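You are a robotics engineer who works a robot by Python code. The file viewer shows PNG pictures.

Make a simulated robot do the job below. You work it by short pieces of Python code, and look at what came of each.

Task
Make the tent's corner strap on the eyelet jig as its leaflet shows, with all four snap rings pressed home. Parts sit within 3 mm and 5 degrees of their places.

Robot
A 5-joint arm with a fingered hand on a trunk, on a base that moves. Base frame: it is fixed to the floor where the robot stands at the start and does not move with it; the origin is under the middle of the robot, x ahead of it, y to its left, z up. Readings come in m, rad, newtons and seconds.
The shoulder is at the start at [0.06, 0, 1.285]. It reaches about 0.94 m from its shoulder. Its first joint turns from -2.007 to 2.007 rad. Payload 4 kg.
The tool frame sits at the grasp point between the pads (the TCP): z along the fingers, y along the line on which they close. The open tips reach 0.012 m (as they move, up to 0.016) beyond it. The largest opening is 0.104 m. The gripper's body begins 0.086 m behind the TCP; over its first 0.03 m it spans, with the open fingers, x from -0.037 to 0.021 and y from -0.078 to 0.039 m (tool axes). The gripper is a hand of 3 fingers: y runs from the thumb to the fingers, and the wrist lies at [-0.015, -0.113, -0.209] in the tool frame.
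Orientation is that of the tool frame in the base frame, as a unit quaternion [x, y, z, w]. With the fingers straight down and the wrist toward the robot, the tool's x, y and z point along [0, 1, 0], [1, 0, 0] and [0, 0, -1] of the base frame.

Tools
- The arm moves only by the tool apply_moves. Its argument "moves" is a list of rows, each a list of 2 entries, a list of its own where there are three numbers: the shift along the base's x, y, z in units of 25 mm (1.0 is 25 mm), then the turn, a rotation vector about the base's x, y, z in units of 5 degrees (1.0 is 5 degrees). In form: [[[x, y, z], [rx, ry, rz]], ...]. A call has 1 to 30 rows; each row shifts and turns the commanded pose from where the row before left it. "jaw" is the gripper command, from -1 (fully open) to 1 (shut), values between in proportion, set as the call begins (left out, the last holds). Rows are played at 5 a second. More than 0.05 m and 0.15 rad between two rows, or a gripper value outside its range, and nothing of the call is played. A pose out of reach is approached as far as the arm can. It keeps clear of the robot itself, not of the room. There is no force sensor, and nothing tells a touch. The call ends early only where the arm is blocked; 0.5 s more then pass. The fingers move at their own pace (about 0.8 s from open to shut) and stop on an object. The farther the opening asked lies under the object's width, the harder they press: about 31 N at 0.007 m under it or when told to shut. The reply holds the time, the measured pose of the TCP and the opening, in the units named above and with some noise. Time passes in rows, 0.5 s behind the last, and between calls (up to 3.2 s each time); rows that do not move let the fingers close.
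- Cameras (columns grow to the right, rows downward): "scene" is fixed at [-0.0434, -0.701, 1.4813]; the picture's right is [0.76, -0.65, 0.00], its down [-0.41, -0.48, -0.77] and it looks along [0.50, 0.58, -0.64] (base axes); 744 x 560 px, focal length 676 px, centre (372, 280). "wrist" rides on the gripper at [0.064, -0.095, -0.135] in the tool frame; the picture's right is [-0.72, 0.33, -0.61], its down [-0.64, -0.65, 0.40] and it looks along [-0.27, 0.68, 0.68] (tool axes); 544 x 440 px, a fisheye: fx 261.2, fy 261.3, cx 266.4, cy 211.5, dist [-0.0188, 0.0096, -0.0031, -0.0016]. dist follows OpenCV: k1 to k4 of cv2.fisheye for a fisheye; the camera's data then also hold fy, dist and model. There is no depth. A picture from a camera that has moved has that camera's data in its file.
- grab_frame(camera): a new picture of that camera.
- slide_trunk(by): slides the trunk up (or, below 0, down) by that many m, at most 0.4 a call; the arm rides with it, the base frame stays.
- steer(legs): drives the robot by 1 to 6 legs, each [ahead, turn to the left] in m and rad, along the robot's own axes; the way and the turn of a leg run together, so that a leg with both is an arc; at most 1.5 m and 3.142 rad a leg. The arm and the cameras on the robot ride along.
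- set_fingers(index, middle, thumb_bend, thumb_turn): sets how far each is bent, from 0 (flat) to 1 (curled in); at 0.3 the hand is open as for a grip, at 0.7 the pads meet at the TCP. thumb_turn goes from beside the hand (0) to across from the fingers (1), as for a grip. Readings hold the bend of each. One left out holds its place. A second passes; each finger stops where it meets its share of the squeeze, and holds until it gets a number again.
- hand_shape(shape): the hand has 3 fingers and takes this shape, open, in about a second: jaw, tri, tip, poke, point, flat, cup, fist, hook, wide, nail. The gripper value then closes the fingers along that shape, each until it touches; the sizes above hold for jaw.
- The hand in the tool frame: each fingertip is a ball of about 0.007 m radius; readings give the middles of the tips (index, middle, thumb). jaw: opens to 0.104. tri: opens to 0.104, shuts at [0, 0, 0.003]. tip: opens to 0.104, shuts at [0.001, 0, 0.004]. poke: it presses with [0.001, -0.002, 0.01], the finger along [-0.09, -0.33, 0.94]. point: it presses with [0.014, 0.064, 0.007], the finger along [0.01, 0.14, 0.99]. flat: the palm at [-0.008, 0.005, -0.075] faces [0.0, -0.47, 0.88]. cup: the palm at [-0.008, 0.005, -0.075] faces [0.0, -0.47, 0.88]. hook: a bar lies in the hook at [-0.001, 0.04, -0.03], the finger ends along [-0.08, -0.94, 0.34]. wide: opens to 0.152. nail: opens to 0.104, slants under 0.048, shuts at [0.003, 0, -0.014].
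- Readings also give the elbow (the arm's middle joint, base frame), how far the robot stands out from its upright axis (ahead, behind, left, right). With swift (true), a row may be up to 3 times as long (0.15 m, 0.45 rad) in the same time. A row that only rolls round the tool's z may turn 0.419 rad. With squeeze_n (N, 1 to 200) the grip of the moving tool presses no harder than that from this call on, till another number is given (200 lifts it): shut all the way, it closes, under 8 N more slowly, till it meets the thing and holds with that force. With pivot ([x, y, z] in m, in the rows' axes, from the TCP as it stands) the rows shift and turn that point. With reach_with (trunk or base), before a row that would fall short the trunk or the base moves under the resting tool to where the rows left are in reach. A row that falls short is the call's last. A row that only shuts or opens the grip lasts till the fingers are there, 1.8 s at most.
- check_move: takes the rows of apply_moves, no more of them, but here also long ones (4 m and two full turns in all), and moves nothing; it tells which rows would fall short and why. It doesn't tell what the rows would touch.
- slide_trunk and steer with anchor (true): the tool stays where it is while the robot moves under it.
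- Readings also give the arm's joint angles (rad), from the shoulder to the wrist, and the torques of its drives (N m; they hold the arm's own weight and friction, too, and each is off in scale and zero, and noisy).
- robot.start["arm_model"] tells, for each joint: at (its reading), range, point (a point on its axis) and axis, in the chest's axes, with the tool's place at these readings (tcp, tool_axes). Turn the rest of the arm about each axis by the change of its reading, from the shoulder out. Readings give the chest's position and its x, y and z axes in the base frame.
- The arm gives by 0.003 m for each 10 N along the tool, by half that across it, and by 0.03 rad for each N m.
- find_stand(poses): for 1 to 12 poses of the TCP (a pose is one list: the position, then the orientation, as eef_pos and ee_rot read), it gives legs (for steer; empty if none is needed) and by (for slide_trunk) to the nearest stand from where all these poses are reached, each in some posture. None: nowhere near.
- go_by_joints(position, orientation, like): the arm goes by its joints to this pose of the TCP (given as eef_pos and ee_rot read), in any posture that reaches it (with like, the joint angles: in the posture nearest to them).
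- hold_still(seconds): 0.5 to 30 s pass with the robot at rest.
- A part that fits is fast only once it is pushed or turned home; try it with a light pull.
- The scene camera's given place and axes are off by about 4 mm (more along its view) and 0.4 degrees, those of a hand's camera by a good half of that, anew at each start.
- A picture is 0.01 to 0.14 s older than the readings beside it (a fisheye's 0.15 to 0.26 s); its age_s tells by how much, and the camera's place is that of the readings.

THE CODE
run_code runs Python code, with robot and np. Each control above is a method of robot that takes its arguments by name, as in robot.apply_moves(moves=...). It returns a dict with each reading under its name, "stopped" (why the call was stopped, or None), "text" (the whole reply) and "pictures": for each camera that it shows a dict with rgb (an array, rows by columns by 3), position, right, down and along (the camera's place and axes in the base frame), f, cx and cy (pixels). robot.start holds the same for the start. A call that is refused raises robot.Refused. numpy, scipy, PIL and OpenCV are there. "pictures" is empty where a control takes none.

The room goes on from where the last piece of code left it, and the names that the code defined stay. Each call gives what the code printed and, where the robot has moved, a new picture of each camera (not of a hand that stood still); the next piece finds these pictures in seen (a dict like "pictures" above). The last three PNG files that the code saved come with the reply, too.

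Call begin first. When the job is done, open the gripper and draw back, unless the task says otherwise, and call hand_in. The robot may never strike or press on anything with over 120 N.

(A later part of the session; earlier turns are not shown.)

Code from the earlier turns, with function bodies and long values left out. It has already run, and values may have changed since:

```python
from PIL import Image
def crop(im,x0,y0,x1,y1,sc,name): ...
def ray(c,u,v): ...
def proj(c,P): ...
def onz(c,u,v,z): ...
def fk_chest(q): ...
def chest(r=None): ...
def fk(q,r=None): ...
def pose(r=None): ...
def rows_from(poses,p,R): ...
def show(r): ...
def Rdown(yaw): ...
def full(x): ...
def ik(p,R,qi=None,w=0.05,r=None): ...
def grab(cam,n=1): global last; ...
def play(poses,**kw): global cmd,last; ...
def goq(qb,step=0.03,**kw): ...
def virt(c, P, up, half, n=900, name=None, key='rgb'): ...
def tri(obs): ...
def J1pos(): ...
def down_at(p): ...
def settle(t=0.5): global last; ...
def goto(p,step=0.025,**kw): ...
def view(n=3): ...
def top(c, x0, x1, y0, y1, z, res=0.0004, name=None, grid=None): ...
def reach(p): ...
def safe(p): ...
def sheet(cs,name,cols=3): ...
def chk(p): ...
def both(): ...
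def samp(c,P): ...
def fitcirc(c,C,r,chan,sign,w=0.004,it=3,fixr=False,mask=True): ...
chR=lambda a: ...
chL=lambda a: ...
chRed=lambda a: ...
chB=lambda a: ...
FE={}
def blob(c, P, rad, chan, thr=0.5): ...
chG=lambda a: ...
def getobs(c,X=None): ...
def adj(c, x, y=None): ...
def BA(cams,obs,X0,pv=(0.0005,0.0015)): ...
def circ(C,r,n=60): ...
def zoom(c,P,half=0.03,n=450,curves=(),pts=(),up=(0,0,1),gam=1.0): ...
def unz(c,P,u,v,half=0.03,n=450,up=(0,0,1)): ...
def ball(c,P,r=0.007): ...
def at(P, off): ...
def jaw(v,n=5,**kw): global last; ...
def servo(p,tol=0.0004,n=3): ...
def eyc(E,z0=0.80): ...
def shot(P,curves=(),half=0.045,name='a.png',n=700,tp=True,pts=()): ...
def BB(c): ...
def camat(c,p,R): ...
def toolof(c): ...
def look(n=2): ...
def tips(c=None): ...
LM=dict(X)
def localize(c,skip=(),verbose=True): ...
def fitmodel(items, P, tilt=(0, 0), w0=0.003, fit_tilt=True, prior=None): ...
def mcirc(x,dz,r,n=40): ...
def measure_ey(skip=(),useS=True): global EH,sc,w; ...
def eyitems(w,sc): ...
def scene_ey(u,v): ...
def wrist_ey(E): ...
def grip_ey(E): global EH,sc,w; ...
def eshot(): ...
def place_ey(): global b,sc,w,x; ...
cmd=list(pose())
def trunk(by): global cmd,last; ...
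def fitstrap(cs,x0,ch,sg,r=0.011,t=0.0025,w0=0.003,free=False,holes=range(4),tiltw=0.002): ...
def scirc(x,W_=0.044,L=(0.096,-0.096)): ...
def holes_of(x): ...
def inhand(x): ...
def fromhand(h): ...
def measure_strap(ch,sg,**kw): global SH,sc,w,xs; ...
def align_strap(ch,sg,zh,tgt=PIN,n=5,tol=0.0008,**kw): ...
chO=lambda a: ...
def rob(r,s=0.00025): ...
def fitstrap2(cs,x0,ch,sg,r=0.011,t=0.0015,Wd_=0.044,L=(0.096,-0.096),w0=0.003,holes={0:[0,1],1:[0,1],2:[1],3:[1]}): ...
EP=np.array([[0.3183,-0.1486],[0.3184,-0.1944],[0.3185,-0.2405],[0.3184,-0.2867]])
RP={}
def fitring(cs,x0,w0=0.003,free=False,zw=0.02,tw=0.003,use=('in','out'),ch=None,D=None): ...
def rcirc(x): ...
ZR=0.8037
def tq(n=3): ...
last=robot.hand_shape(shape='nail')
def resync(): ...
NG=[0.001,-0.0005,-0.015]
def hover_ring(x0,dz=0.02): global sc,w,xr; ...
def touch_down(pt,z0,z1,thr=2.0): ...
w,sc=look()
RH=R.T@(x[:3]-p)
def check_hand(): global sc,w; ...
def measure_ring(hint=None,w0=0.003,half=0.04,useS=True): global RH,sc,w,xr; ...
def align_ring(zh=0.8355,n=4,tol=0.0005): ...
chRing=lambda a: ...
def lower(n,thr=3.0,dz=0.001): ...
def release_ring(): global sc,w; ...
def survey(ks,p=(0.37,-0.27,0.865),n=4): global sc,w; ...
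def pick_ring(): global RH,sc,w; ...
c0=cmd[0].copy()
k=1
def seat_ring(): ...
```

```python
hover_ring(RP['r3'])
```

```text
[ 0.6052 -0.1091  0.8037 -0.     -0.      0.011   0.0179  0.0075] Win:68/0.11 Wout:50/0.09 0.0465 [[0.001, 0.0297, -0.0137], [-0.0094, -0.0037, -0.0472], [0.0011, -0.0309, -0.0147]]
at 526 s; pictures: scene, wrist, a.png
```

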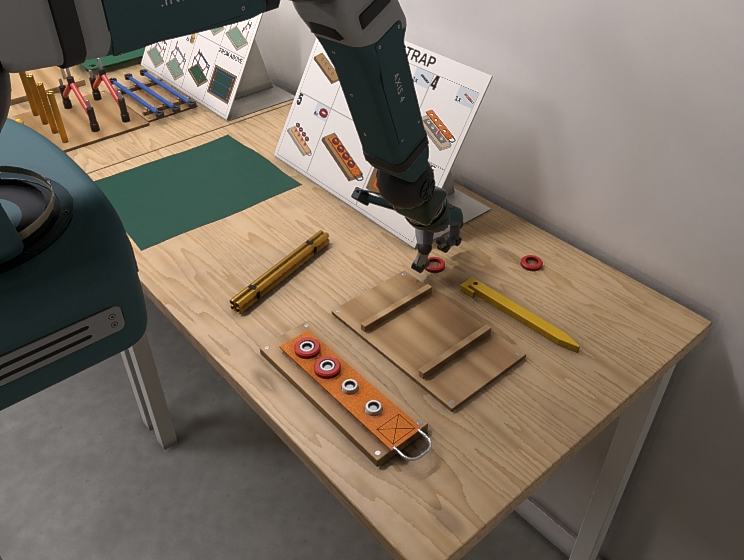

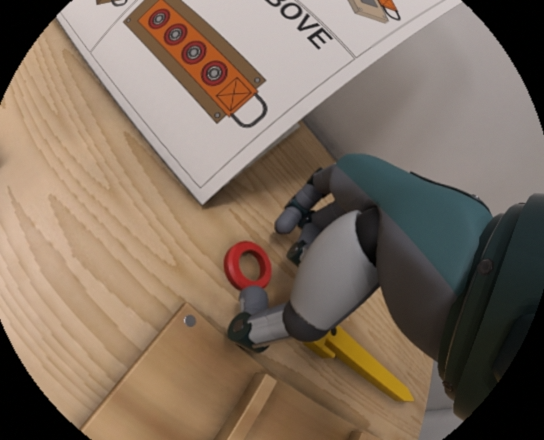

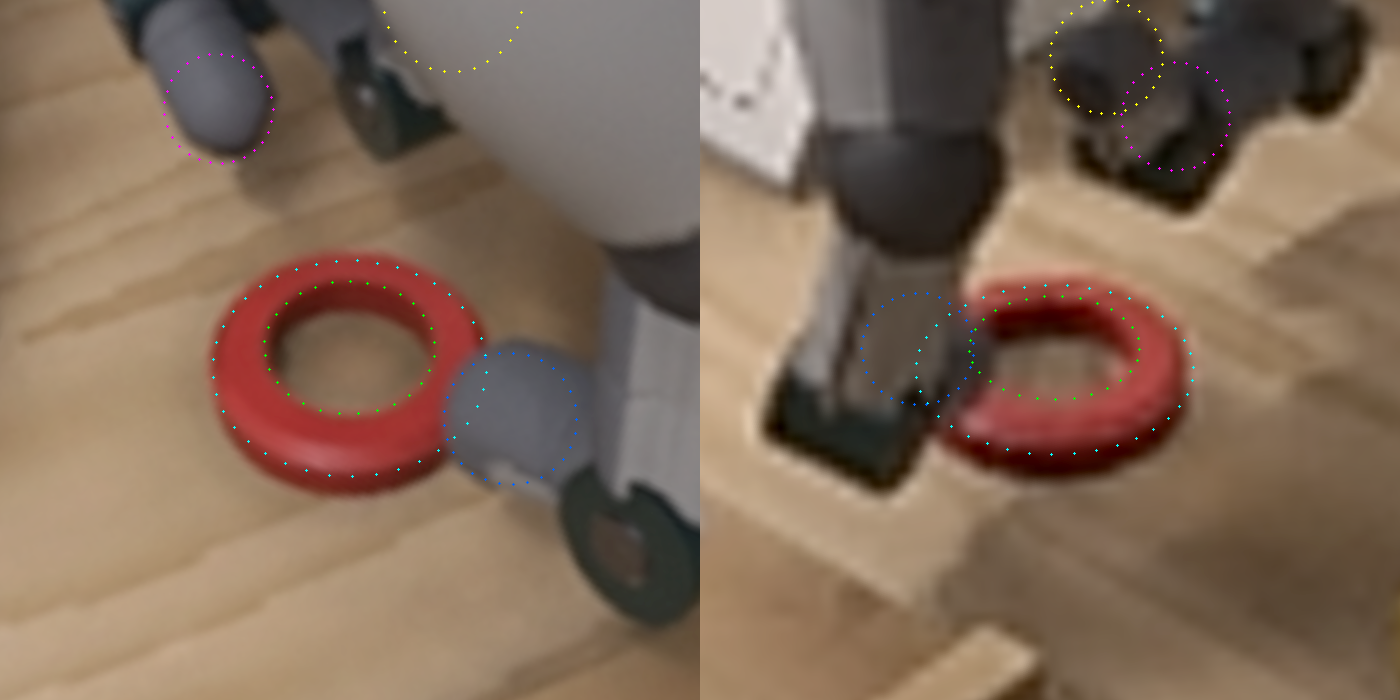

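```python
p,R=toolof(w)
print('rack corner',onz(w,185,301.5,0.8075),onz(w,250,358,0.8075))
for u,v in[(238.5,331),(231,338),(243,347),(228,328)]:
    d=R.T@ray(w,u,v);o=R.T@(w['position']-p);print((u,v),[o+d*(xx-o[0])/d[0] for xx in(0.008,0.010)])
print(p);crop(w['rgb'],160,230,320,390,6,'b.png')
```

```text
rack corner [ 0.5526 -0.0903  0.8075] [ 0.5528 -0.1439  0.8075]
(238.5, 331) [array([ 0.008, -0.057, -0.029]), array([ 0.01  , -0.0583, -0.0327])]
(231, 338) [array([ 0.008 , -0.0607, -0.025 ]), array([ 0.01  , -0.0619, -0.0289])]
(243, 347) [array([ 0.008 , -0.0655, -0.0384]), array([ 0.01  , -0.0665, -0.0419])]
(228, 328) [array([ 0.008 , -0.0547, -0.0175]), array([ 0.01  , -0.0561, -0.0216])]
[ 0.6052 -0.1097  0.812 ]
at 526 s; pictures: b.png
```

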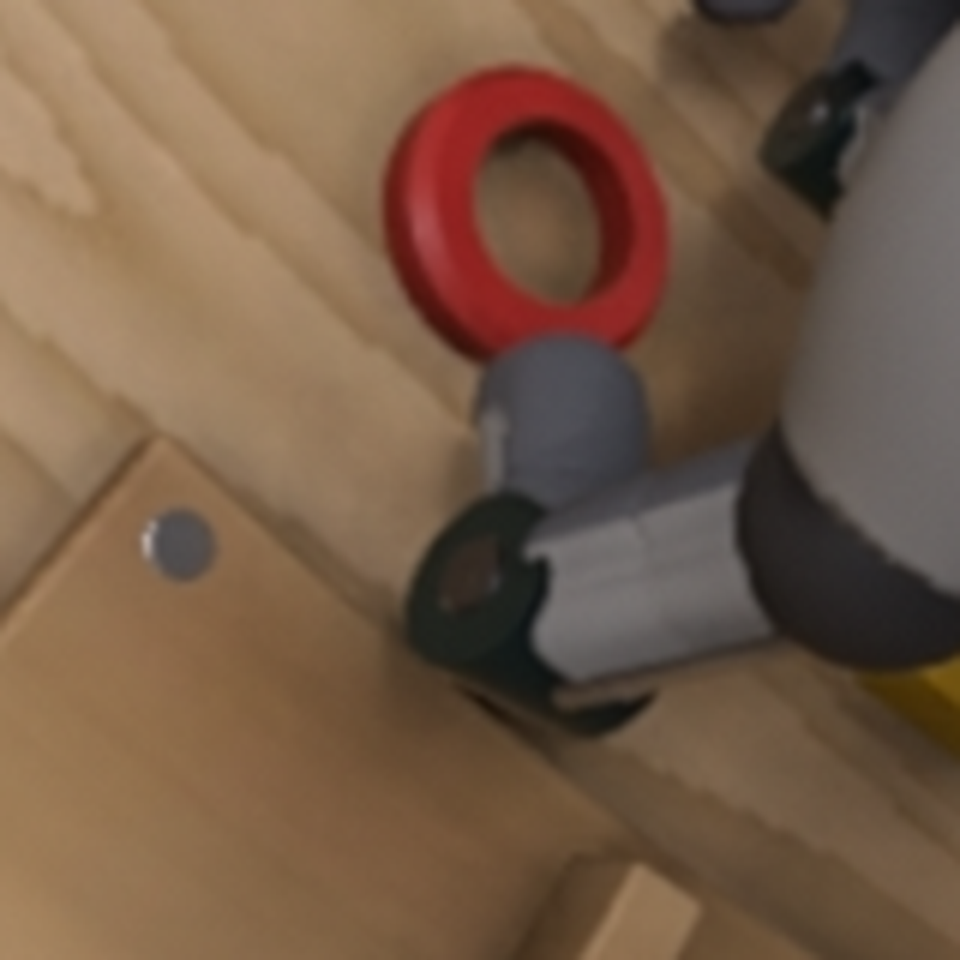

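```python
P=np.array([xr[0],xr[1],0.807]);pt=at(P,NG)
goto([pt[0],pt[1],0.803],step=0.004);print(tq(2));goto([pt[0],pt[1],0.800]);print(tq(2))
pick_ring()
```

```text
(array([ -0.2  , -21.075,  -3.38 ,  -0.755,   0.1  ]), np.float64(0.801))
(array([  0.025, -20.805,  -3.375,  -0.73 ,   0.075]), np.float64(0.7981))
0.7980 F -0.3 [  0.05  -21.07   -3.48   -0.75    0.055] 0.7969
0.7970 F 0.4 [ -0.065 -20.635  -3.44   -0.71    0.055] 0.7961
0.7960 F 1.2 [ -0.21  -20.155  -3.18   -0.61    0.095] 0.7953
0.7950 F 2.3 [ -0.335 -19.435  -3.12   -0.59    0.095] 0.7953
in tool [ 0.0009 -0.0008 -0.0098] Win:55/0.11 Wout:59/0.10
0.0299 [[0.0024, 0.0212, -0.0145], [-0.0101, -0.0036, -0.0563], [0.0019, -0.0237, -0.0145]] [-0.52, -19.74, 0.44, -3.23, -0.08, -0.6, 0.14]
hand [  3.4531  -1.6657 -11.0998] [ 0.016  -0.0426] Win:57/0.08 Wout:49/0.09 0.0294 [0.0024, 0.0212, -0.0145] [0.0019, -0.0237, -0.0145]
hand [  3.2041  -1.7851 -11.0998] [ 0.0101 -0.0486] Win:56/0.09 Wout:49/0.12 0.0292 [0.0024, 0.0212, -0.0145] [0.0013, -0.0241, -0.0146]
hand [  3.1681  -1.7537 -11.0998] [ 0.0118 -0.0493] Win:57/0.09 Wout:48/0.08 0.0292 [0.0024, 0.0212, -0.0145] [0.0013, -0.0241, -0.0146]
at 549 s; pictures: scene, wrist, a.png
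```

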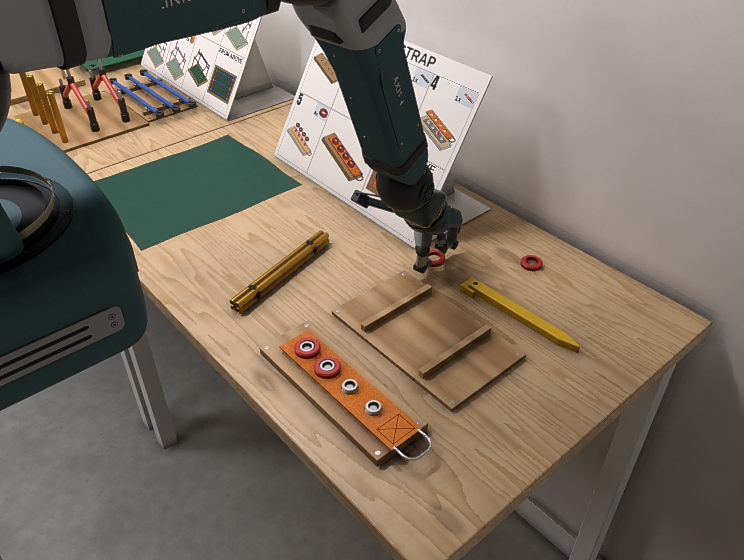

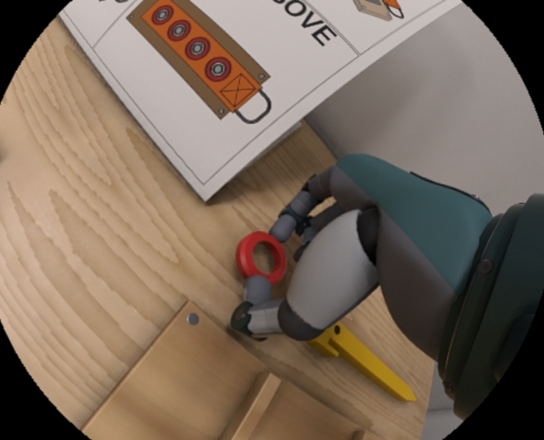

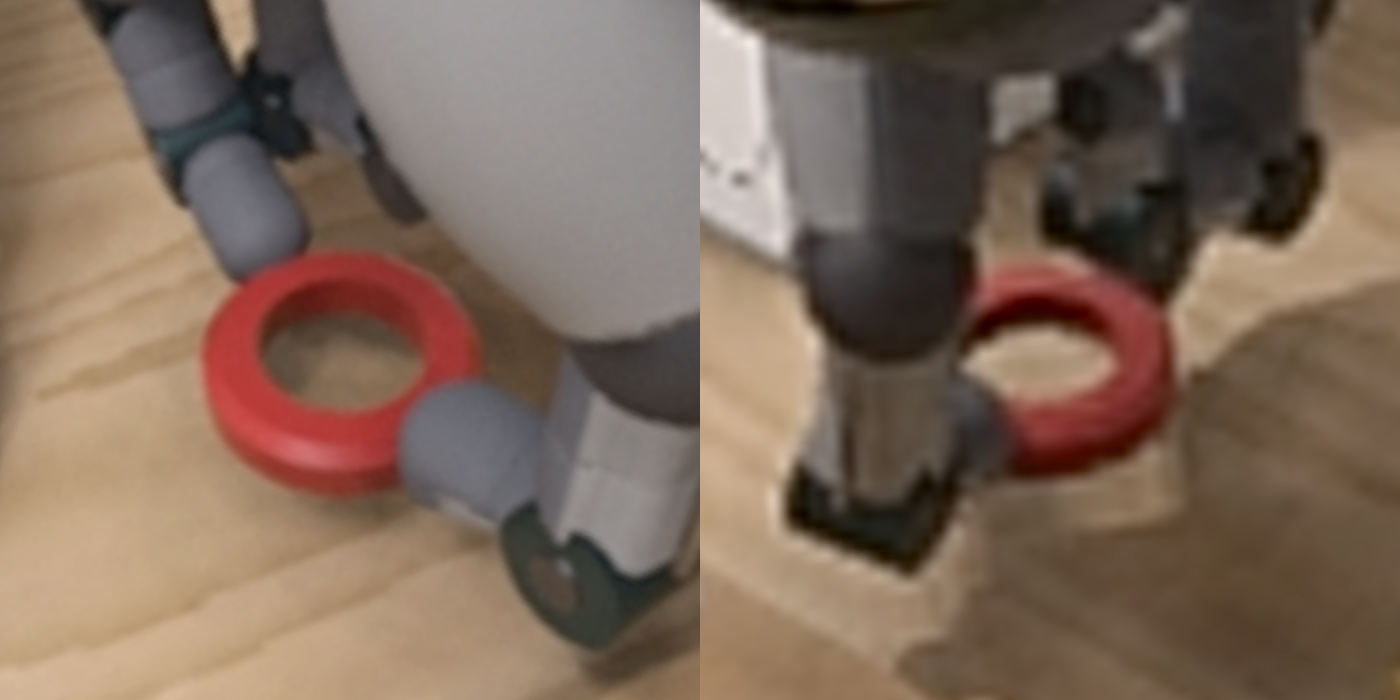

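```python
goto(cmd[0]+[0.015,-0.004,0],step=0.008);goto(cmd[0]*[1,1,0]+[0,0,0.799],step=0.004);lower(7,thr=1.5)
jaw(0.11,6);goto(cmd[0]+[0,0,0.016],step=0.005)
w,sc=look();p,R=toolof(w);xr,info=fitring([w],np.r_[(p+R@[0.002,0,0])[:2],ZR,0,0],w0=0.004,zw=30,tw=1);print(xr,info)
pick_ring()
```

```text
0.7980 F 0.4 [ -0.145 -21.27   -3.64   -0.74    0.075] 0.7968 0.0292
0.7970 F 0.5 [ -0.155 -21.22   -3.765  -0.735   0.065] 0.7964 0.0292
0.7960 F 0.9 [ -0.05  -20.955  -3.51   -0.72    0.065] 0.7950 0.0292
0.7950 F 2.3 [ -0.53  -20.055  -3.365  -0.525   0.075] 0.7944 0.0295
[ 0.6225 -0.1125  0.8037  0.     -0.      0.011   0.0179  0.0075] Win:71/0.10 Wout:56/0.13
0.7980 F -0.6 [ -0.165 -21.375  -3.675  -0.75    0.065] 0.7981
0.7970 F -0.2 [  0.02  -21.135  -3.79   -0.735   0.06 ] 0.7975
0.7960 F -0.7 [ -0.03  -21.405  -3.7    -0.745   0.06 ] 0.7948
0.7950 F -0.5 [  0.08  -21.275  -3.685  -0.76    0.035] 0.7939
0.7940 F -0.7 [  0.03  -21.435  -3.67   -0.72    0.05 ] 0.7939
0.7930 F 2.6 [ -0.03  -19.305  -2.925  -0.495   0.04 ] 0.7935
in tool [ 0.0007 -0.0026 -0.0098] Win:55/0.11 Wout:60/0.16
in tool [ 0.0015  0.0003 -0.0098] Win:56/0.06 Wout:57/0.09
0.03 [[0.0015, 0.0212, -0.0138], [-0.009, -0.0029, -0.0545], [0.0012, -0.0239, -0.0153]] [-0.11, -20.03, 0.38, -2.9, -0.11, -0.4, 0.02]
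hand [  2.6346  -0.7125 -11.1001] [ 0.0144 -0.0178] Win:55/0.07 Wout:48/0.11 0.0299 [0.0015, 0.0212, -0.0138] [0.001, -0.0241, -0.014]
hand [  2.6383   0.0004 -11.1001] [0.0119 0.0007] Win:52/0.07 Wout:49/0.09 0.0298 [0.0011, 0.0228, -0.0141] [0.0018, -0.0239, -0.0147]
hand [  2.6476  -0.0278 -11.1002] [0.0181 0.0018] Win:54/0.07 Wout:49/0.11 0.0298 [0.0011, 0.0228, -0.0141] [0.0018, -0.0239, -0.0147]
at 586 s; pictures: scene, wrist, a.png
```

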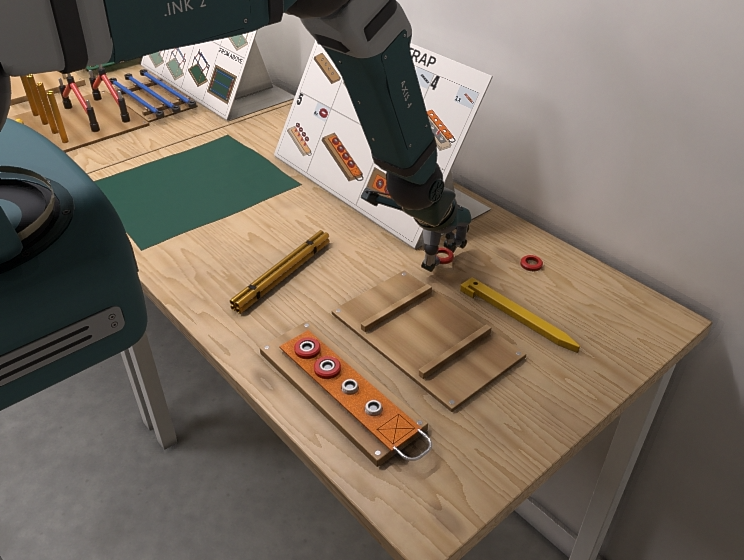

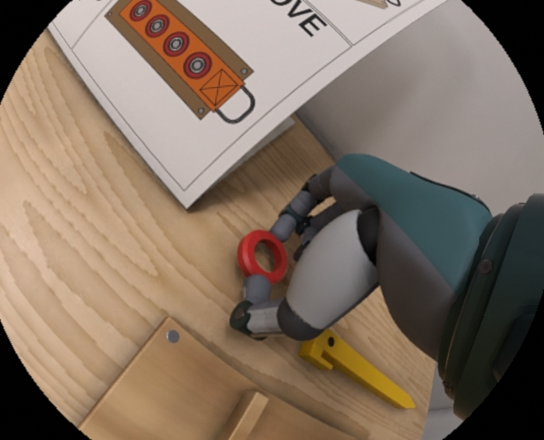

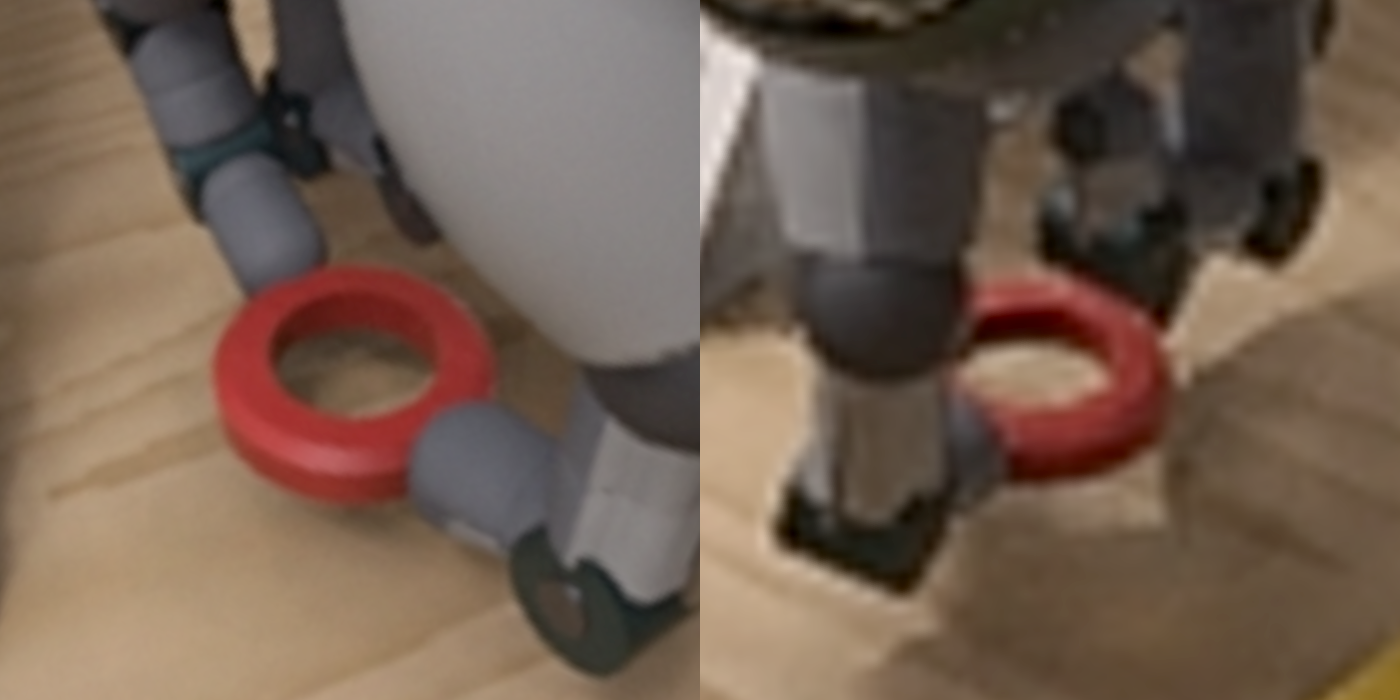

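```python
k=2;EP[2]=[0.3189,-0.2404];EP[3]=[0.3192,-0.2864]
goto(cmd[0]*[1,1,0]+[0,0,0.842],step=0.006);goto(at([*EP[k],0.853],RH),step=0.012);goto(at([*EP[k],0.842],RH),step=0.004)
measure_ring()
xe,info=fitmodel([(sc,0,0.007,chL,1)],[*EP[3],0.8292],w0=0.002,fit_tilt=False,prior=[.02,.02,30]);print('barrel 3',xe[:3],info)
if last['opening']>0.025: print(align_ring(0.836))
```

```text
loc ['s0', 's2', 's3', 's4'] d [-2.6522 -0.3163 -0.6465  1.9916 -0.9016 -2.127 ] res [0.12 0.08 0.13 0.06]
ring [ 0.3162 -0.2405  0.8418  0.0078 -0.0045  0.0107  0.0177  0.0075] Win:58/0.11 Wout:48/0.12 Sin:54/0.16 Sout:33/0.29 
   err [-2.7109 -0.1151] z 0.8418 hand [ 0.0027 -0.0006 -0.0115] 0.03 tq [ -0.31 -14.83   2.49  -0.74   0.07] cmd z 0.8309
barrel 3 [ 0.3192 -0.2868  0.8292] [(72, np.float64(-0.1), np.float64(0.13))]
loc ['s0', 's2', 's3', 's4'] d [-2.561  -0.4132 -0.5548  2.2151 -1.0567 -3.0216] res [0.07 0.08 0.09 0.09]
ring [ 0.3186 -0.2405  0.8362  0.017  -0.0054  0.0108  0.0178  0.0075] Win:60/0.11 Wout:49/0.12 Sin:53/0.20 Sout:32/0.42 
   err [-0.2556 -0.097 ] z 0.8362 hand [ 0.0027 -0.0006 -0.0116] 0.03 tq [ -0.08 -14.63   2.25  -0.78   0.1 ] cmd z 0.8251
True
at 597 s; pictures: scene, wrist, a.png
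```

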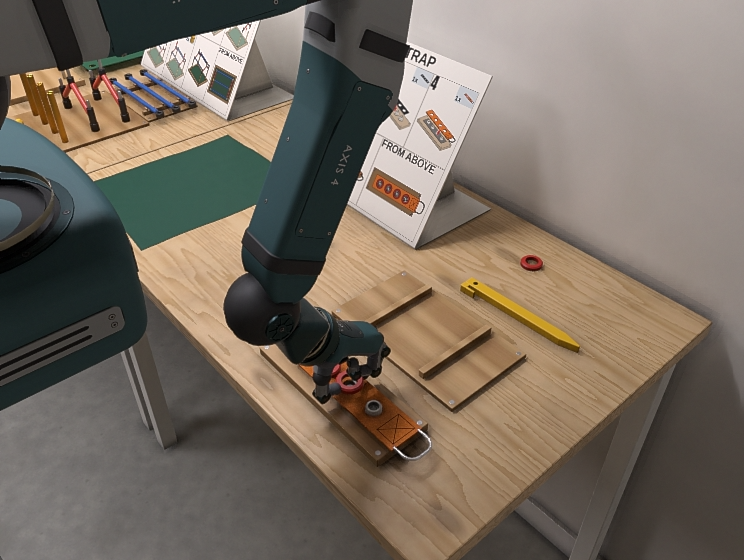

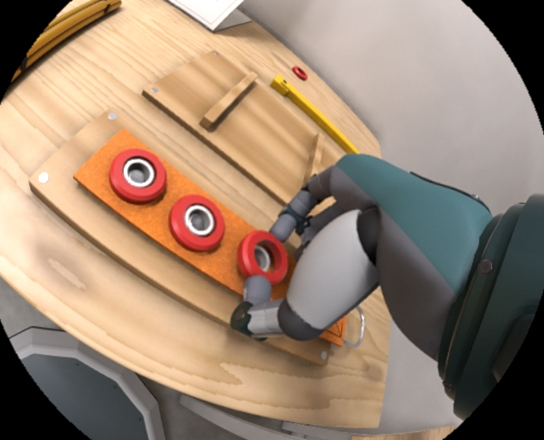

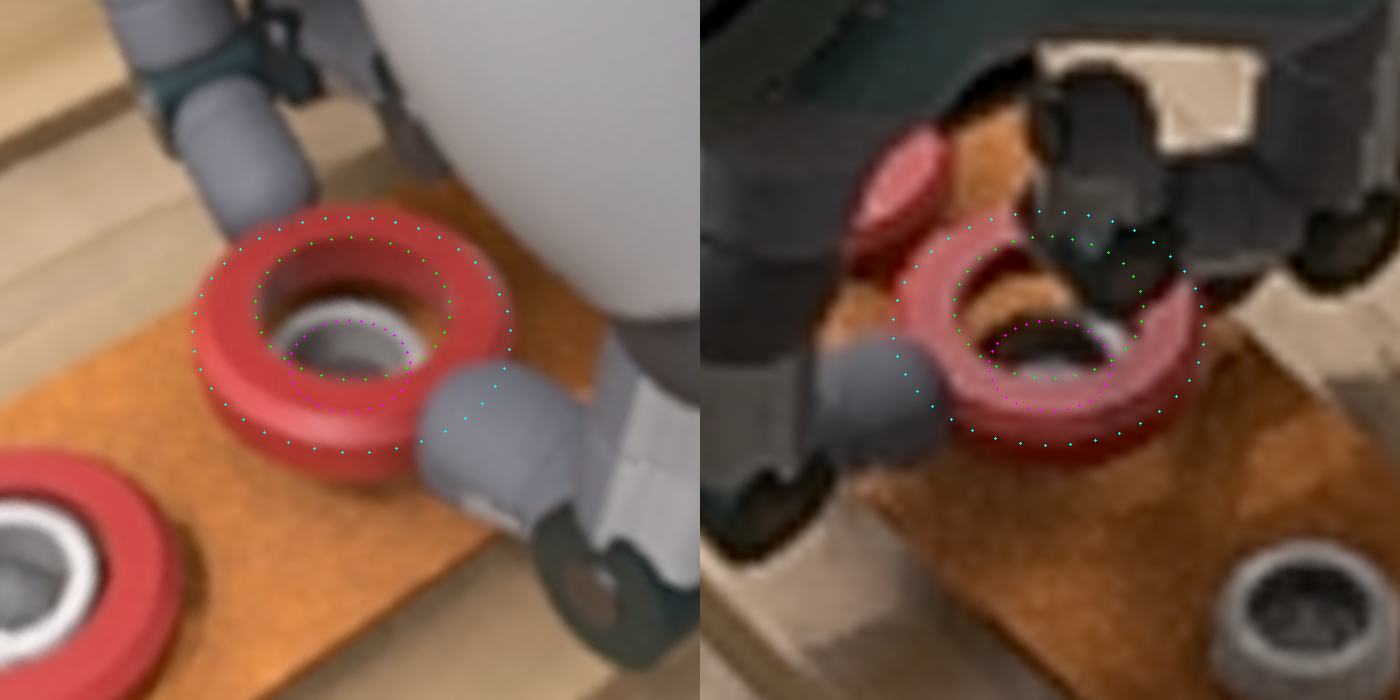

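```python
goto(cmd[0]+[0.0002,0,0])
if seat_ring():
    survey([0,1,2],p=(0.37,-0.28,0.86));Image.open('a.png').save('b.png')
    goto([0.55,-0.22,0.88]);trunk(-0.13);hover_ring(RP['r4']);show(last)
```

```text
0.8221 F -0.3 [ -0.065 -14.845   2.5    -0.74    0.1  ] 0.8215 0.03
0.8211 F -0.7 [  0.195 -14.95    2.495  -0.735   0.085] 0.8206 0.03
0.8201 F -0.6 [ -0.065 -14.945   2.35   -0.765   0.09 ] 0.8194 0.03
0.8191 F -0.3 [ -0.215 -14.845   2.58   -0.745   0.08 ] 0.8185 0.03
0.8181 F -0.6 [ -0.04  -14.945   2.37   -0.725   0.06 ] 0.8174 0.03
0.8171 F 0.5 [ -0.135 -14.565   2.505  -0.715   0.08 ] 0.8168 0.03
0.8161 F 0.0 [ -0.2   -14.72    2.44   -0.715   0.065] 0.8159 0.03
0.8151 F 2.2 [ -0.08  -14.02    2.4    -0.455   0.05 ] 0.8159 0.03
0.8141 F 3.1 [ -0.33  -13.71    2.335  -0.39    0.08 ] 0.8158 0.03
loc ['s0', 's2', 's3', 's4'] d [-2.5812 -0.2905  0.7704  2.186  -0.8001 -3.1509] res [0.07 0.04 0.13 0.11]
ring [ 0.319  -0.2399  0.8263  0.0121 -0.0156  0.0106  0.018   0.0075] Win:72/0.09 Wout:51/0.19 Sin:52/0.20 Sout:30/0.66 
   err [0.1292 0.4944] z 0.8263 hand [ 0.0032 -0.0005 -0.0115] 0.03 tq [ -0.35 -13.85   2.49  -0.39   0.1 ] cmd z 0.8141
loc ['s0', 's2', 's4'] d [-0.7448 -0.2221  0.7501  0.7876 -0.1385 -4.0913] res [0.01 0.08 0.06]
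0 ring [ 0.3184 -0.1482  0.8261  0.0295 -0.0071] Win:72/0.07 Wout:72/0.13 Sin:72/0.15 Sout:67/0.33 | barrel [ 0.3185 -0.1486  0.8292] top-barrel 0.70
1 ring [ 0.3179 -0.1949  0.8266 -0.0036  0.0064] Win:72/0.11 Wout:72/0.07 Sin:72/0.25 Sout:56/0.25 | barrel [ 0.3183 -0.1942  0.8288] top-barrel 1.51
2 ring [ 0.3193 -0.24    0.8263  0.0115 -0.0121] Win:72/0.07 Wout:72/0.07 Sin:72/0.21 Sout:61/0.29 | barrel [ 0.319  -0.2403  0.829 ] top-barrel 1.06
trunk [-0.0634, -0.231, 1.1927] [ 0.0006 -0.0011  0.0009]
[ 0.7307 -0.2109  0.8037 -0.     -0.      0.0109  0.0178  0.0075] Win:64/0.09 Wout:49/0.08 0.0467 [[0.0008, 0.031, -0.014], [-0.0094, -0.0037, -0.0465], [0.0015, -0.0313, -0.0136]]
t 631.2 stop None pos [0.7285, -0.2113, 0.8119] rot [0.705, 0.71, 0.0, -0.001] open 0.0467 q [-0.012, 1.318, 0.0, 1.023, 0.0, 0.155, 0.002] tq [0.05, -23.24, 0.13, -5.57, -0.09, -0.73, 0.08] chest [-0.0634, -0.231, 1.1927]
at 631 s; pictures: scene, wrist, b.png, a.png
```

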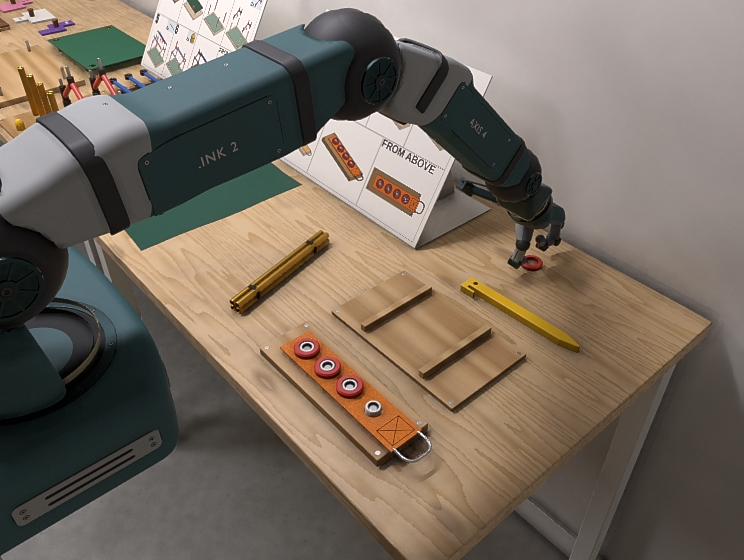

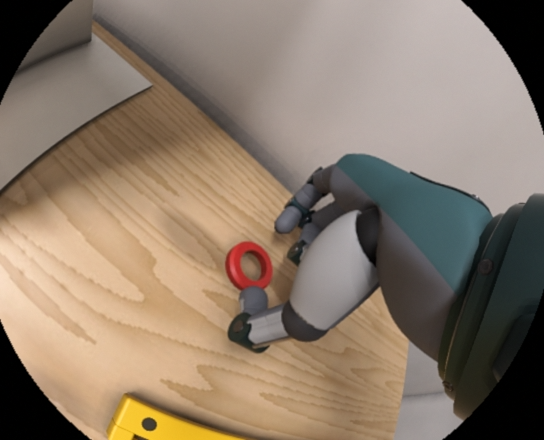

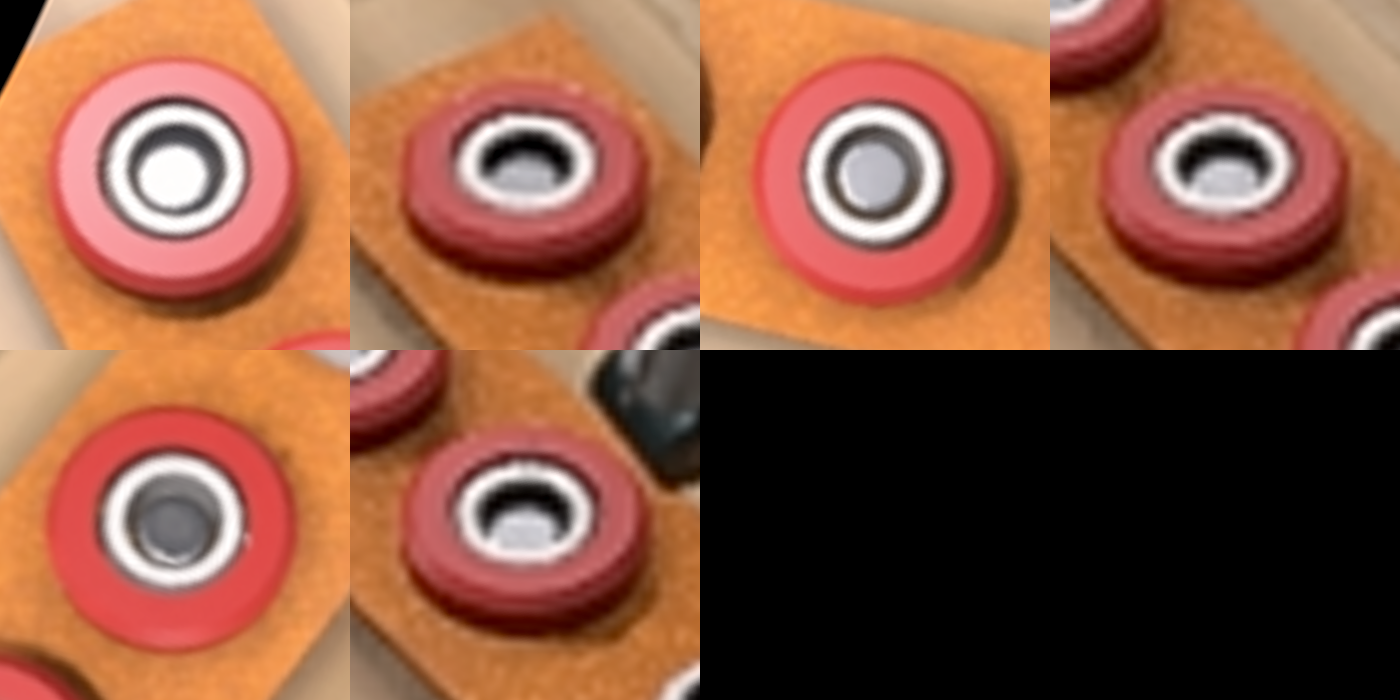

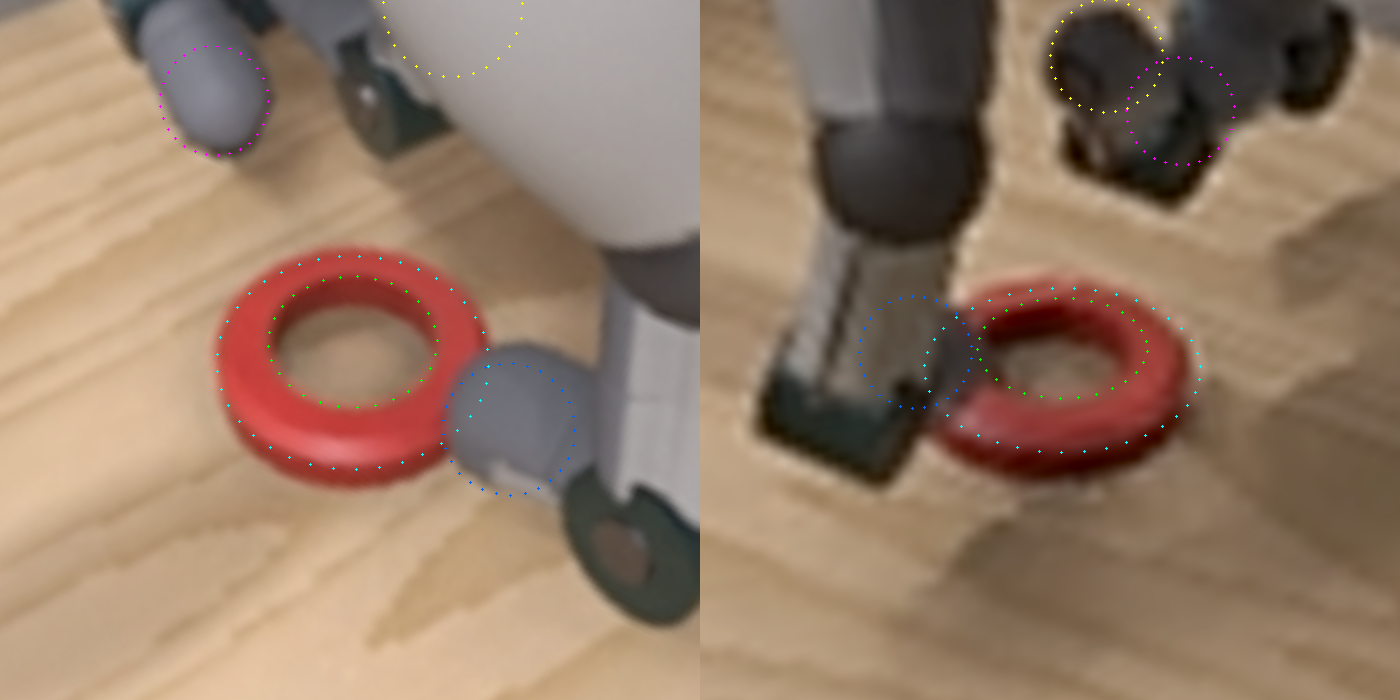

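```python
pick_ring()
```

```text
0.7980 F 0.1 [  0.03  -23.145  -5.68   -0.755   0.065] 0.7985
0.7970 F -0.2 [ -0.09  -23.375  -5.66   -0.735   0.08 ] 0.7972
0.7960 F 0.0 [  0.035 -23.195  -5.655  -0.745   0.075] 0.7949
0.7950 F 0.0 [ -0.205 -23.17   -5.645  -0.76    0.1  ] 0.7953
0.7940 F 0.7 [  0.18  -22.71   -5.54   -0.675   0.075] 0.7951
0.7930 F 3.7 [ -0.085 -20.49   -3.935  -0.29    0.03 ] 0.7943
in tool [ 0.0016 -0.0003 -0.0098] Win:54/0.07 Wout:57/0.11
0.0302 [[0.002, 0.022, -0.0139], [-0.0098, -0.0028, -0.0551], [0.0024, -0.0238, -0.015]] [-0.44, -20.79, 0.25, -4.11, -0.1, -0.28, 0.08]
hand [  2.4218  -0.692  -11.1001] [0.0047 0.0057] Win:51/0.07 Wout:49/0.10 0.0295 [0.0022, 0.0221, -0.013] [0.0024, -0.0238, -0.015]
hand [  2.5     -0.6986 -11.1001] [ 0.0046 -0.0014] Win:51/0.09 Wout:49/0.12 0.0295 [0.0024, 0.0211, -0.0139] [0.0024, -0.0238, -0.015]
hand [  2.4934  -0.7075 -11.1001] [0.0073 0.0003] Win:52/0.06 Wout:48/0.14 0.0295 [0.0024, 0.0211, -0.0139] [0.0024, -0.0238, -0.015]
at 654 s; pictures: scene, wrist, a.png
```

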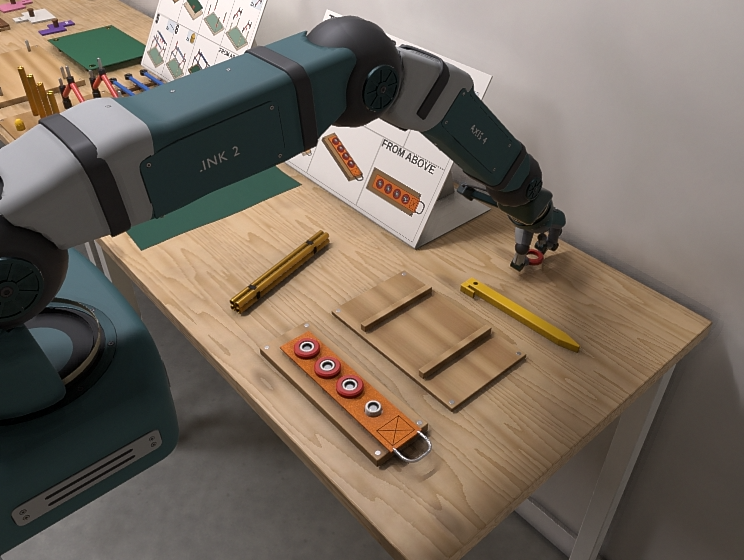

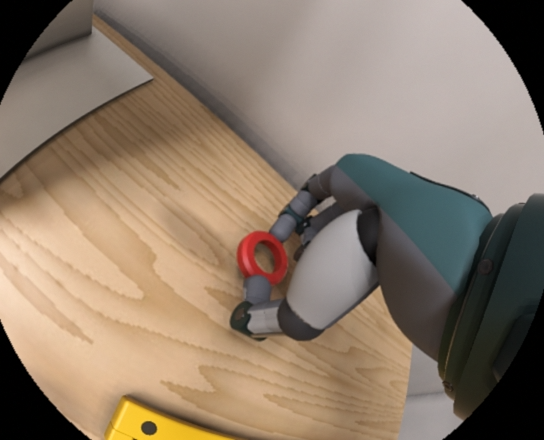

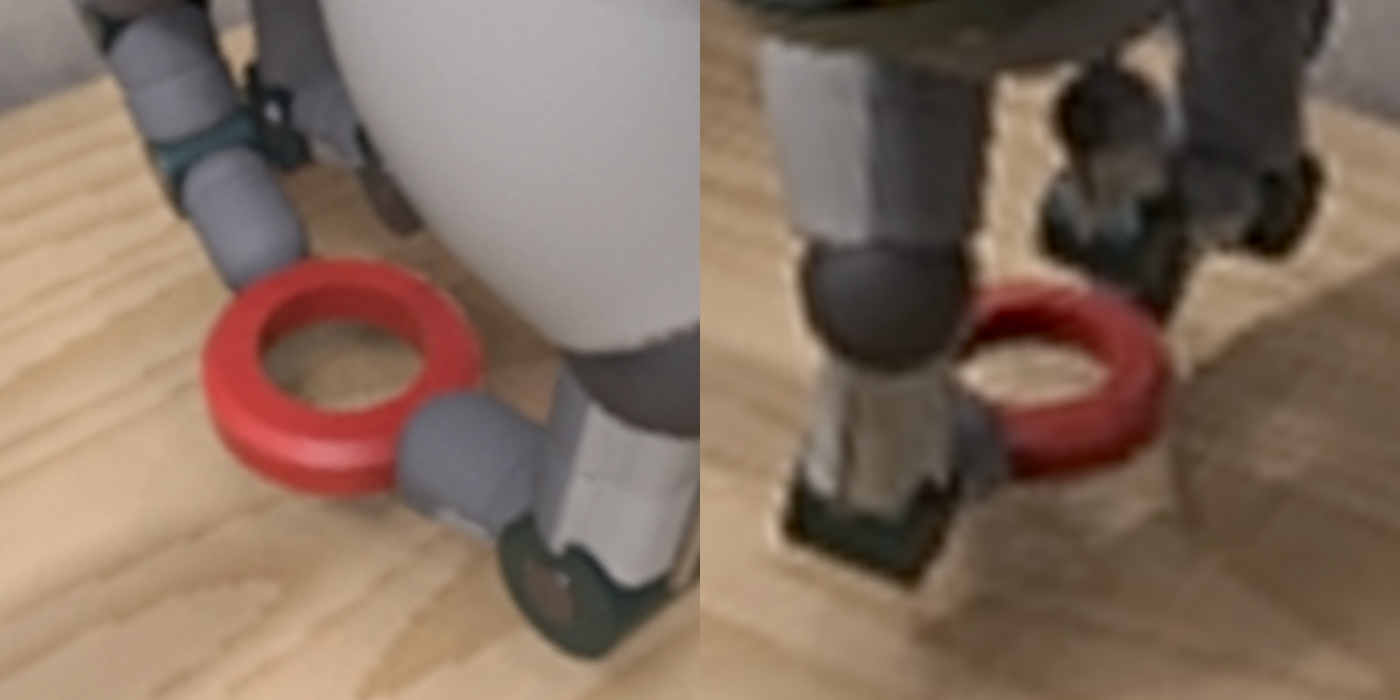

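```python
k=3
xe,info=fitmodel([(sc,0,0.007,chL,1)],[*EP[3],0.8292],w0=0.002,fit_tilt=False,prior=[.02,.02,30]);print('barrel 3',xe[:3],info);EP[3]=xe[:2]
goto([0.685,-0.215,0.822],step=0.008);trunk(0.13)
if check_hand():
    goto(cmd[0]*[1,1,0]+[0,0,0.842],step=0.006);goto(at([*EP[k],0.853],RH),step=0.012);goto(at([*EP[k],0.842],RH),step=0.004)
    measure_ring()
    if last['opening']>0.025: print(align_ring(0.836))
```

```text
barrel 3 [ 0.3186 -0.287   0.8292] [(53, np.float64(-0.0), np.float64(0.14))]
trunk [-0.0639, -0.231, 1.2024] [-0.0016  0.0007 -0.0023]
hand [  2.5544  -0.6994 -11.0997] [-0.002   0.0035] Win:51/0.07 Wout:49/0.09 0.0295 [0.0024, 0.0211, -0.0139] [0.0024, -0.0238, -0.015]
!!! clock: 667.7
eef_pos: [0.3297, -0.2892, 0.843]
ee_rot: [0.778, 0.628, 0.001, 0.002]
opening: 0.0295
shape: nail
bend: [0.71, 1.0, 0.5, 1.0]
fingertips: [[0.0024, 0.0211, -0.0139], [-0.0086, -0.0025, -0.0572], [0.0024, -0.0238, -0.015]]
joint angles: [0.209, 0.829, 0.0, 2.562, 0.0, -0.897, 0.0]
joint torques: [0.18, -12.76, 0.41, 0.64, -0.16, -0.75, 0.03]
elbow: [0.2676, -0.29, 1.4046]
out of reach, approached as far as the arm can: row 2 (row 2: joint 3 at its end (1 is at the shoulder); short by 0.011 m and 0.017 rad)
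joints allow a turn about the tool's z of: [0.0, 0.0]
trunk travel left (down, up): [-0.716, 0.274]
robot x, y, heading: [-0.0623, -0.2327, -0.006]
stands out: [0.458, 0.286, 0.326, 0.326]
chest position: [-0.064, -0.2311, 1.2024]
chest axes: [[1.0, -0.0039, 0.0], [0.0039, 1.0, 0.0], [0.0, 0.0, 1.0]]
loc ['s0', 's4'] d [ 0.9251  0.1575 -0.6059 -0.6546  1.8108 -0.8947] res [0.19 0.24]
ring [ 0.3196 -0.2869  0.8413 -0.0038  0.0092  0.0108  0.0178  0.0075] Win:57/0.09 Wout:48/0.08 Sin:53/0.31 Sout:37/0.47 
   err [0.9492 0.1066] z 0.8413 hand [ 0.0024 -0.0005 -0.011 ] 0.0295 tq [ -0.13 -13.44   1.31  -0.75   0.08] cmd z 0.8309
loc ['s0', 's4'] d [ 0.1361  1.2744 -0.4686 -0.4401  1.525   0.3161] res [0.14 0.19]
ring [ 0.3179 -0.2858  0.8362  0.0048  0.0127  0.0108  0.0178  0.0075] Win:58/0.08 Wout:49/0.11 Sin:54/0.20 Sout:36/0.48 
   err [-0.7504  1.1791] z 0.8362 hand [ 0.0025 -0.0005 -0.0112] 0.0295 tq [ -0.03 -13.54   1.3   -0.74   0.09] cmd z 0.8256
loc ['s0', 's4'] d [-0.5811  1.1498 -0.6353 -0.6579  1.4434  0.6131] res [0.11 0.16]
ring [ 0.3178 -0.287   0.8358  0.0092  0.0135  0.0108  0.0178  0.0075] Win:58/0.09 Wout:51/0.12 Sin:54/0.40 Sout:34/0.40 
   err [-0.7797 -0.0257] z 0.8358 hand [ 0.0025 -0.0005 -0.0112] 0.0295 tq [ -0.08 -13.34   1.31  -0.75   0.05] cmd z 0.8253
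loc ['s0', 's4'] d [-0.3355  0.5961 -0.8715 -0.8625  1.5382  0.356 ] res [0.11 0.17]
ring [ 0.3187 -0.2876  0.8358  0.0056  0.012   0.0108  0.0178  0.0075] Win:58/0.09 Wout:49/0.11 Sin:53/0.33 Sout:37/0.27 
   err [ 0.1257 -0.5501] z 0.8358 hand [ 0.0025 -0.0006 -0.0112] 0.0295 tq [ -0.04 -13.21   1.51  -0.75   0.08] cmd z 0.8255
loc ['s0', 's4'] d [ 0.1722  0.7457 -0.6217 -0.6483  1.9351 -0.162 ] res [0.17 0.24]
ring [ 0.3193 -0.287   0.8362  0.0006  0.0167  0.0108  0.0178  0.0075] Win:58/0.10 Wout:50/0.14 Sin:54/0.34 Sout:34/0.29 
   err [0.6519 0.0567] z 0.8362 hand [ 0.0025 -0.0004 -0.0111] 0.0295 tq [  0.   -13.26   1.24  -0.76   0.06] cmd z 0.8257
None
at 675 s; pictures: scene, wrist, a.png
```

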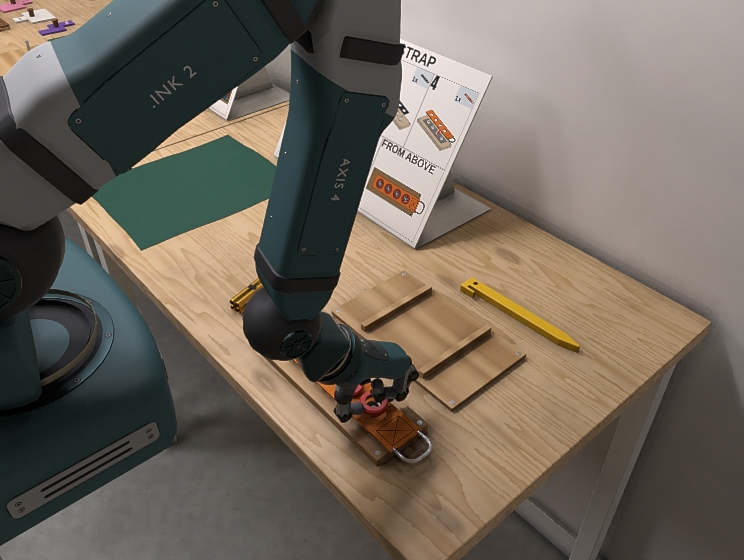

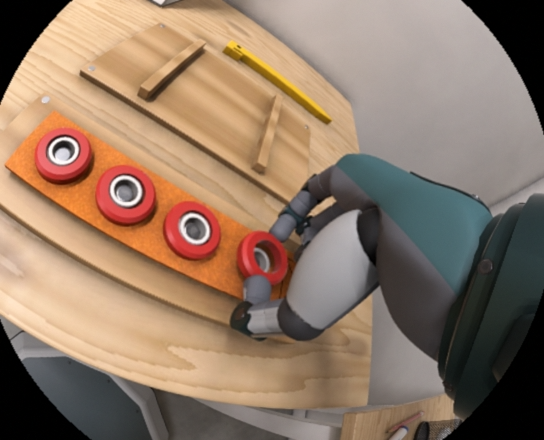

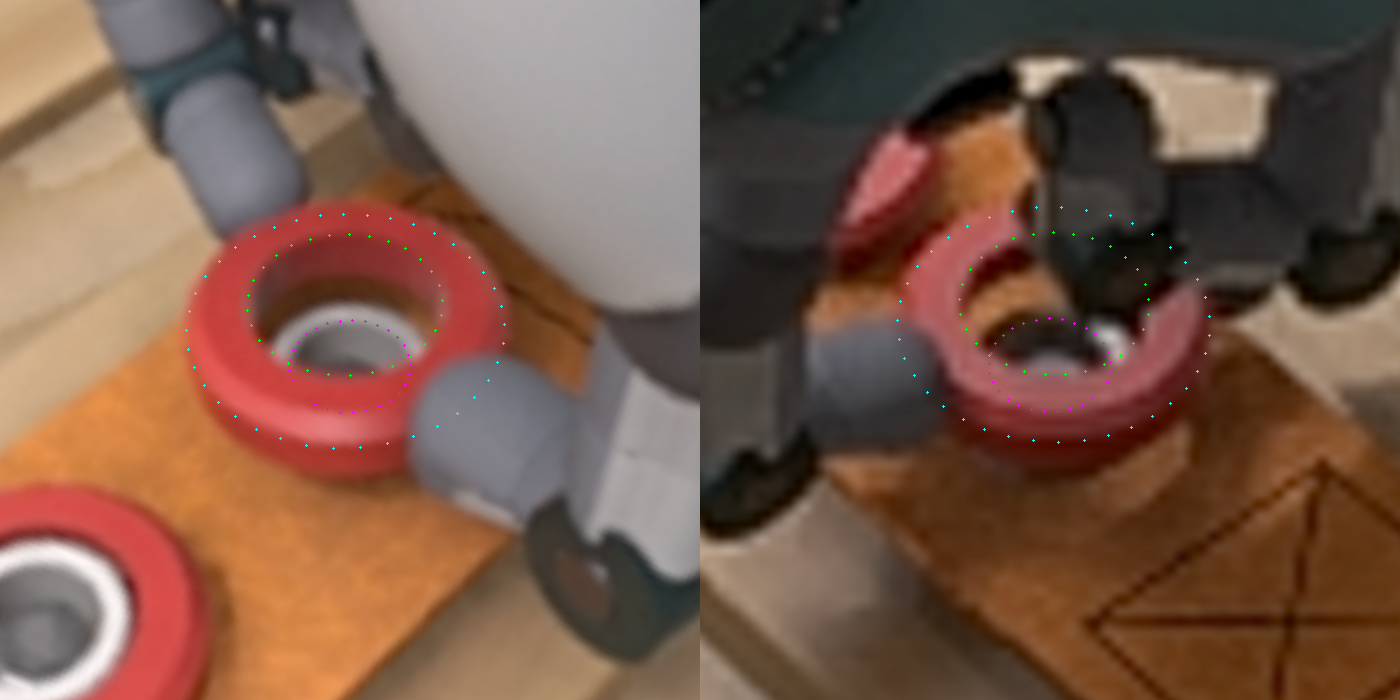

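```python
goto(cmd[0]+[-0.0005,0,-0.002]);lower(10,thr=2.5);measure_ring()
if xr[2]<0.8278:
    goto(cmd[0]+[0,0,0.0012]);jaw(0.11,6);goto(cmd[0]+[0,0,0.015],step=0.005)
    last=robot.slide_trunk(by=0.12);print(last['stopped']);settle(0.7);cmd=list(pose());show(last)
    FE.pop('e3',None);LM.pop('e3',None)
    before=survey([0,1,2,3],p=(0.38,-0.29,0.87))
```

```text
0.8227 F 0.5 [  0.035 -13.46    1.37   -0.73    0.04 ] 0.8225 0.0295
0.8217 F 0.1 [  0.02  -13.59    1.43   -0.735   0.07 ] 0.8210 0.0295
0.8207 F -0.1 [ -0.09  -13.67    1.37   -0.725   0.065] 0.8192 0.0295
0.8197 F -0.2 [ -0.02  -13.675   1.21   -0.76    0.08 ] 0.8201 0.0295
0.8187 F -0.2 [ -0.11 -13.69   1.42  -0.73   0.06] 0.8187 0.0295
0.8177 F 0.0 [ -0.135 -13.61    1.36   -0.73    0.095] 0.8169 0.0295
0.8167 F 0.0 [ -0.295 -13.61    1.425  -0.685   0.075] 0.8153 0.0296
0.8157 F 0.6 [ -0.08  -13.415   1.405  -0.695   0.065] 0.8153 0.0296
0.8147 F 2.8 [ -0.265 -12.715   1.46   -0.385   0.075] 0.8149 0.0301
loc ['s0', 's4'] d [ 0.3266  1.2957  0.1699  0.1864  1.0705 -0.2482] res [0.13 0.13]
ring [ 0.3188 -0.2863  0.826   0.0042 -0.0061  0.0107  0.0179  0.0075] Win:72/0.14 Wout:51/0.11 Sin:53/0.17 Sout:33/0.48 
   err [0.1701 0.7425] z 0.826 hand [ 0.0026 -0.0006 -0.0111] 0.0301 tq [ -0.09 -12.7    1.55  -0.36   0.08] cmd z 0.8147
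None
t 696.8 stop None pos [0.3203, -0.2902, 0.9514] rot [0.782, 0.624, -0.002, -0.003] open 0.0465 q [0.22, 0.874, 0.0, 2.564, 0.0, -0.935, 0.0] tq [0.08, -13.58, 0.5, 1.03, -0.12, -0.71, 0.07] chest [-0.0633, -0.2309, 1.3204]
loc ['s2', 's4', 's5'] d [-0.3314  0.5241 -0.2661  4.5875  0.6308 -4.7689] res [0.04 0.11 0.19]
0 ring [ 0.3181 -0.1487  0.8268  0.028  -0.0067] Win:72/0.06 Wout:72/0.14 Sin:72/0.15 Sout:64/0.25 | barrel [ 0.3184 -0.1489  0.8297] top-barrel 0.85
1 ring [ 0.3178 -0.1953  0.827   0.0083  0.0004] Win:72/0.08 Wout:72/0.08 Sin:72/0.23 Sout:56/0.25 | barrel [ 0.318  -0.1946  0.8292] top-barrel 1.57
2 ring [ 0.3195 -0.2405  0.8267  0.0071 -0.0186] Win:72/0.10 Wout:72/0.05 Sin:72/0.20 Sout:59/0.23 | barrel [ 0.319  -0.2405  0.8292] top-barrel 1.28
3 ring [ 0.3196 -0.2868  0.8265  0.0054 -0.0155] Win:72/0.09 Wout:72/0.08 Sin:72/0.14 Sout:65/0.29 | barrel [ 0.3191 -0.2869  0.8292] top-barrel 1.07
at 699 s; pictures: scene, wrist, a.png
```

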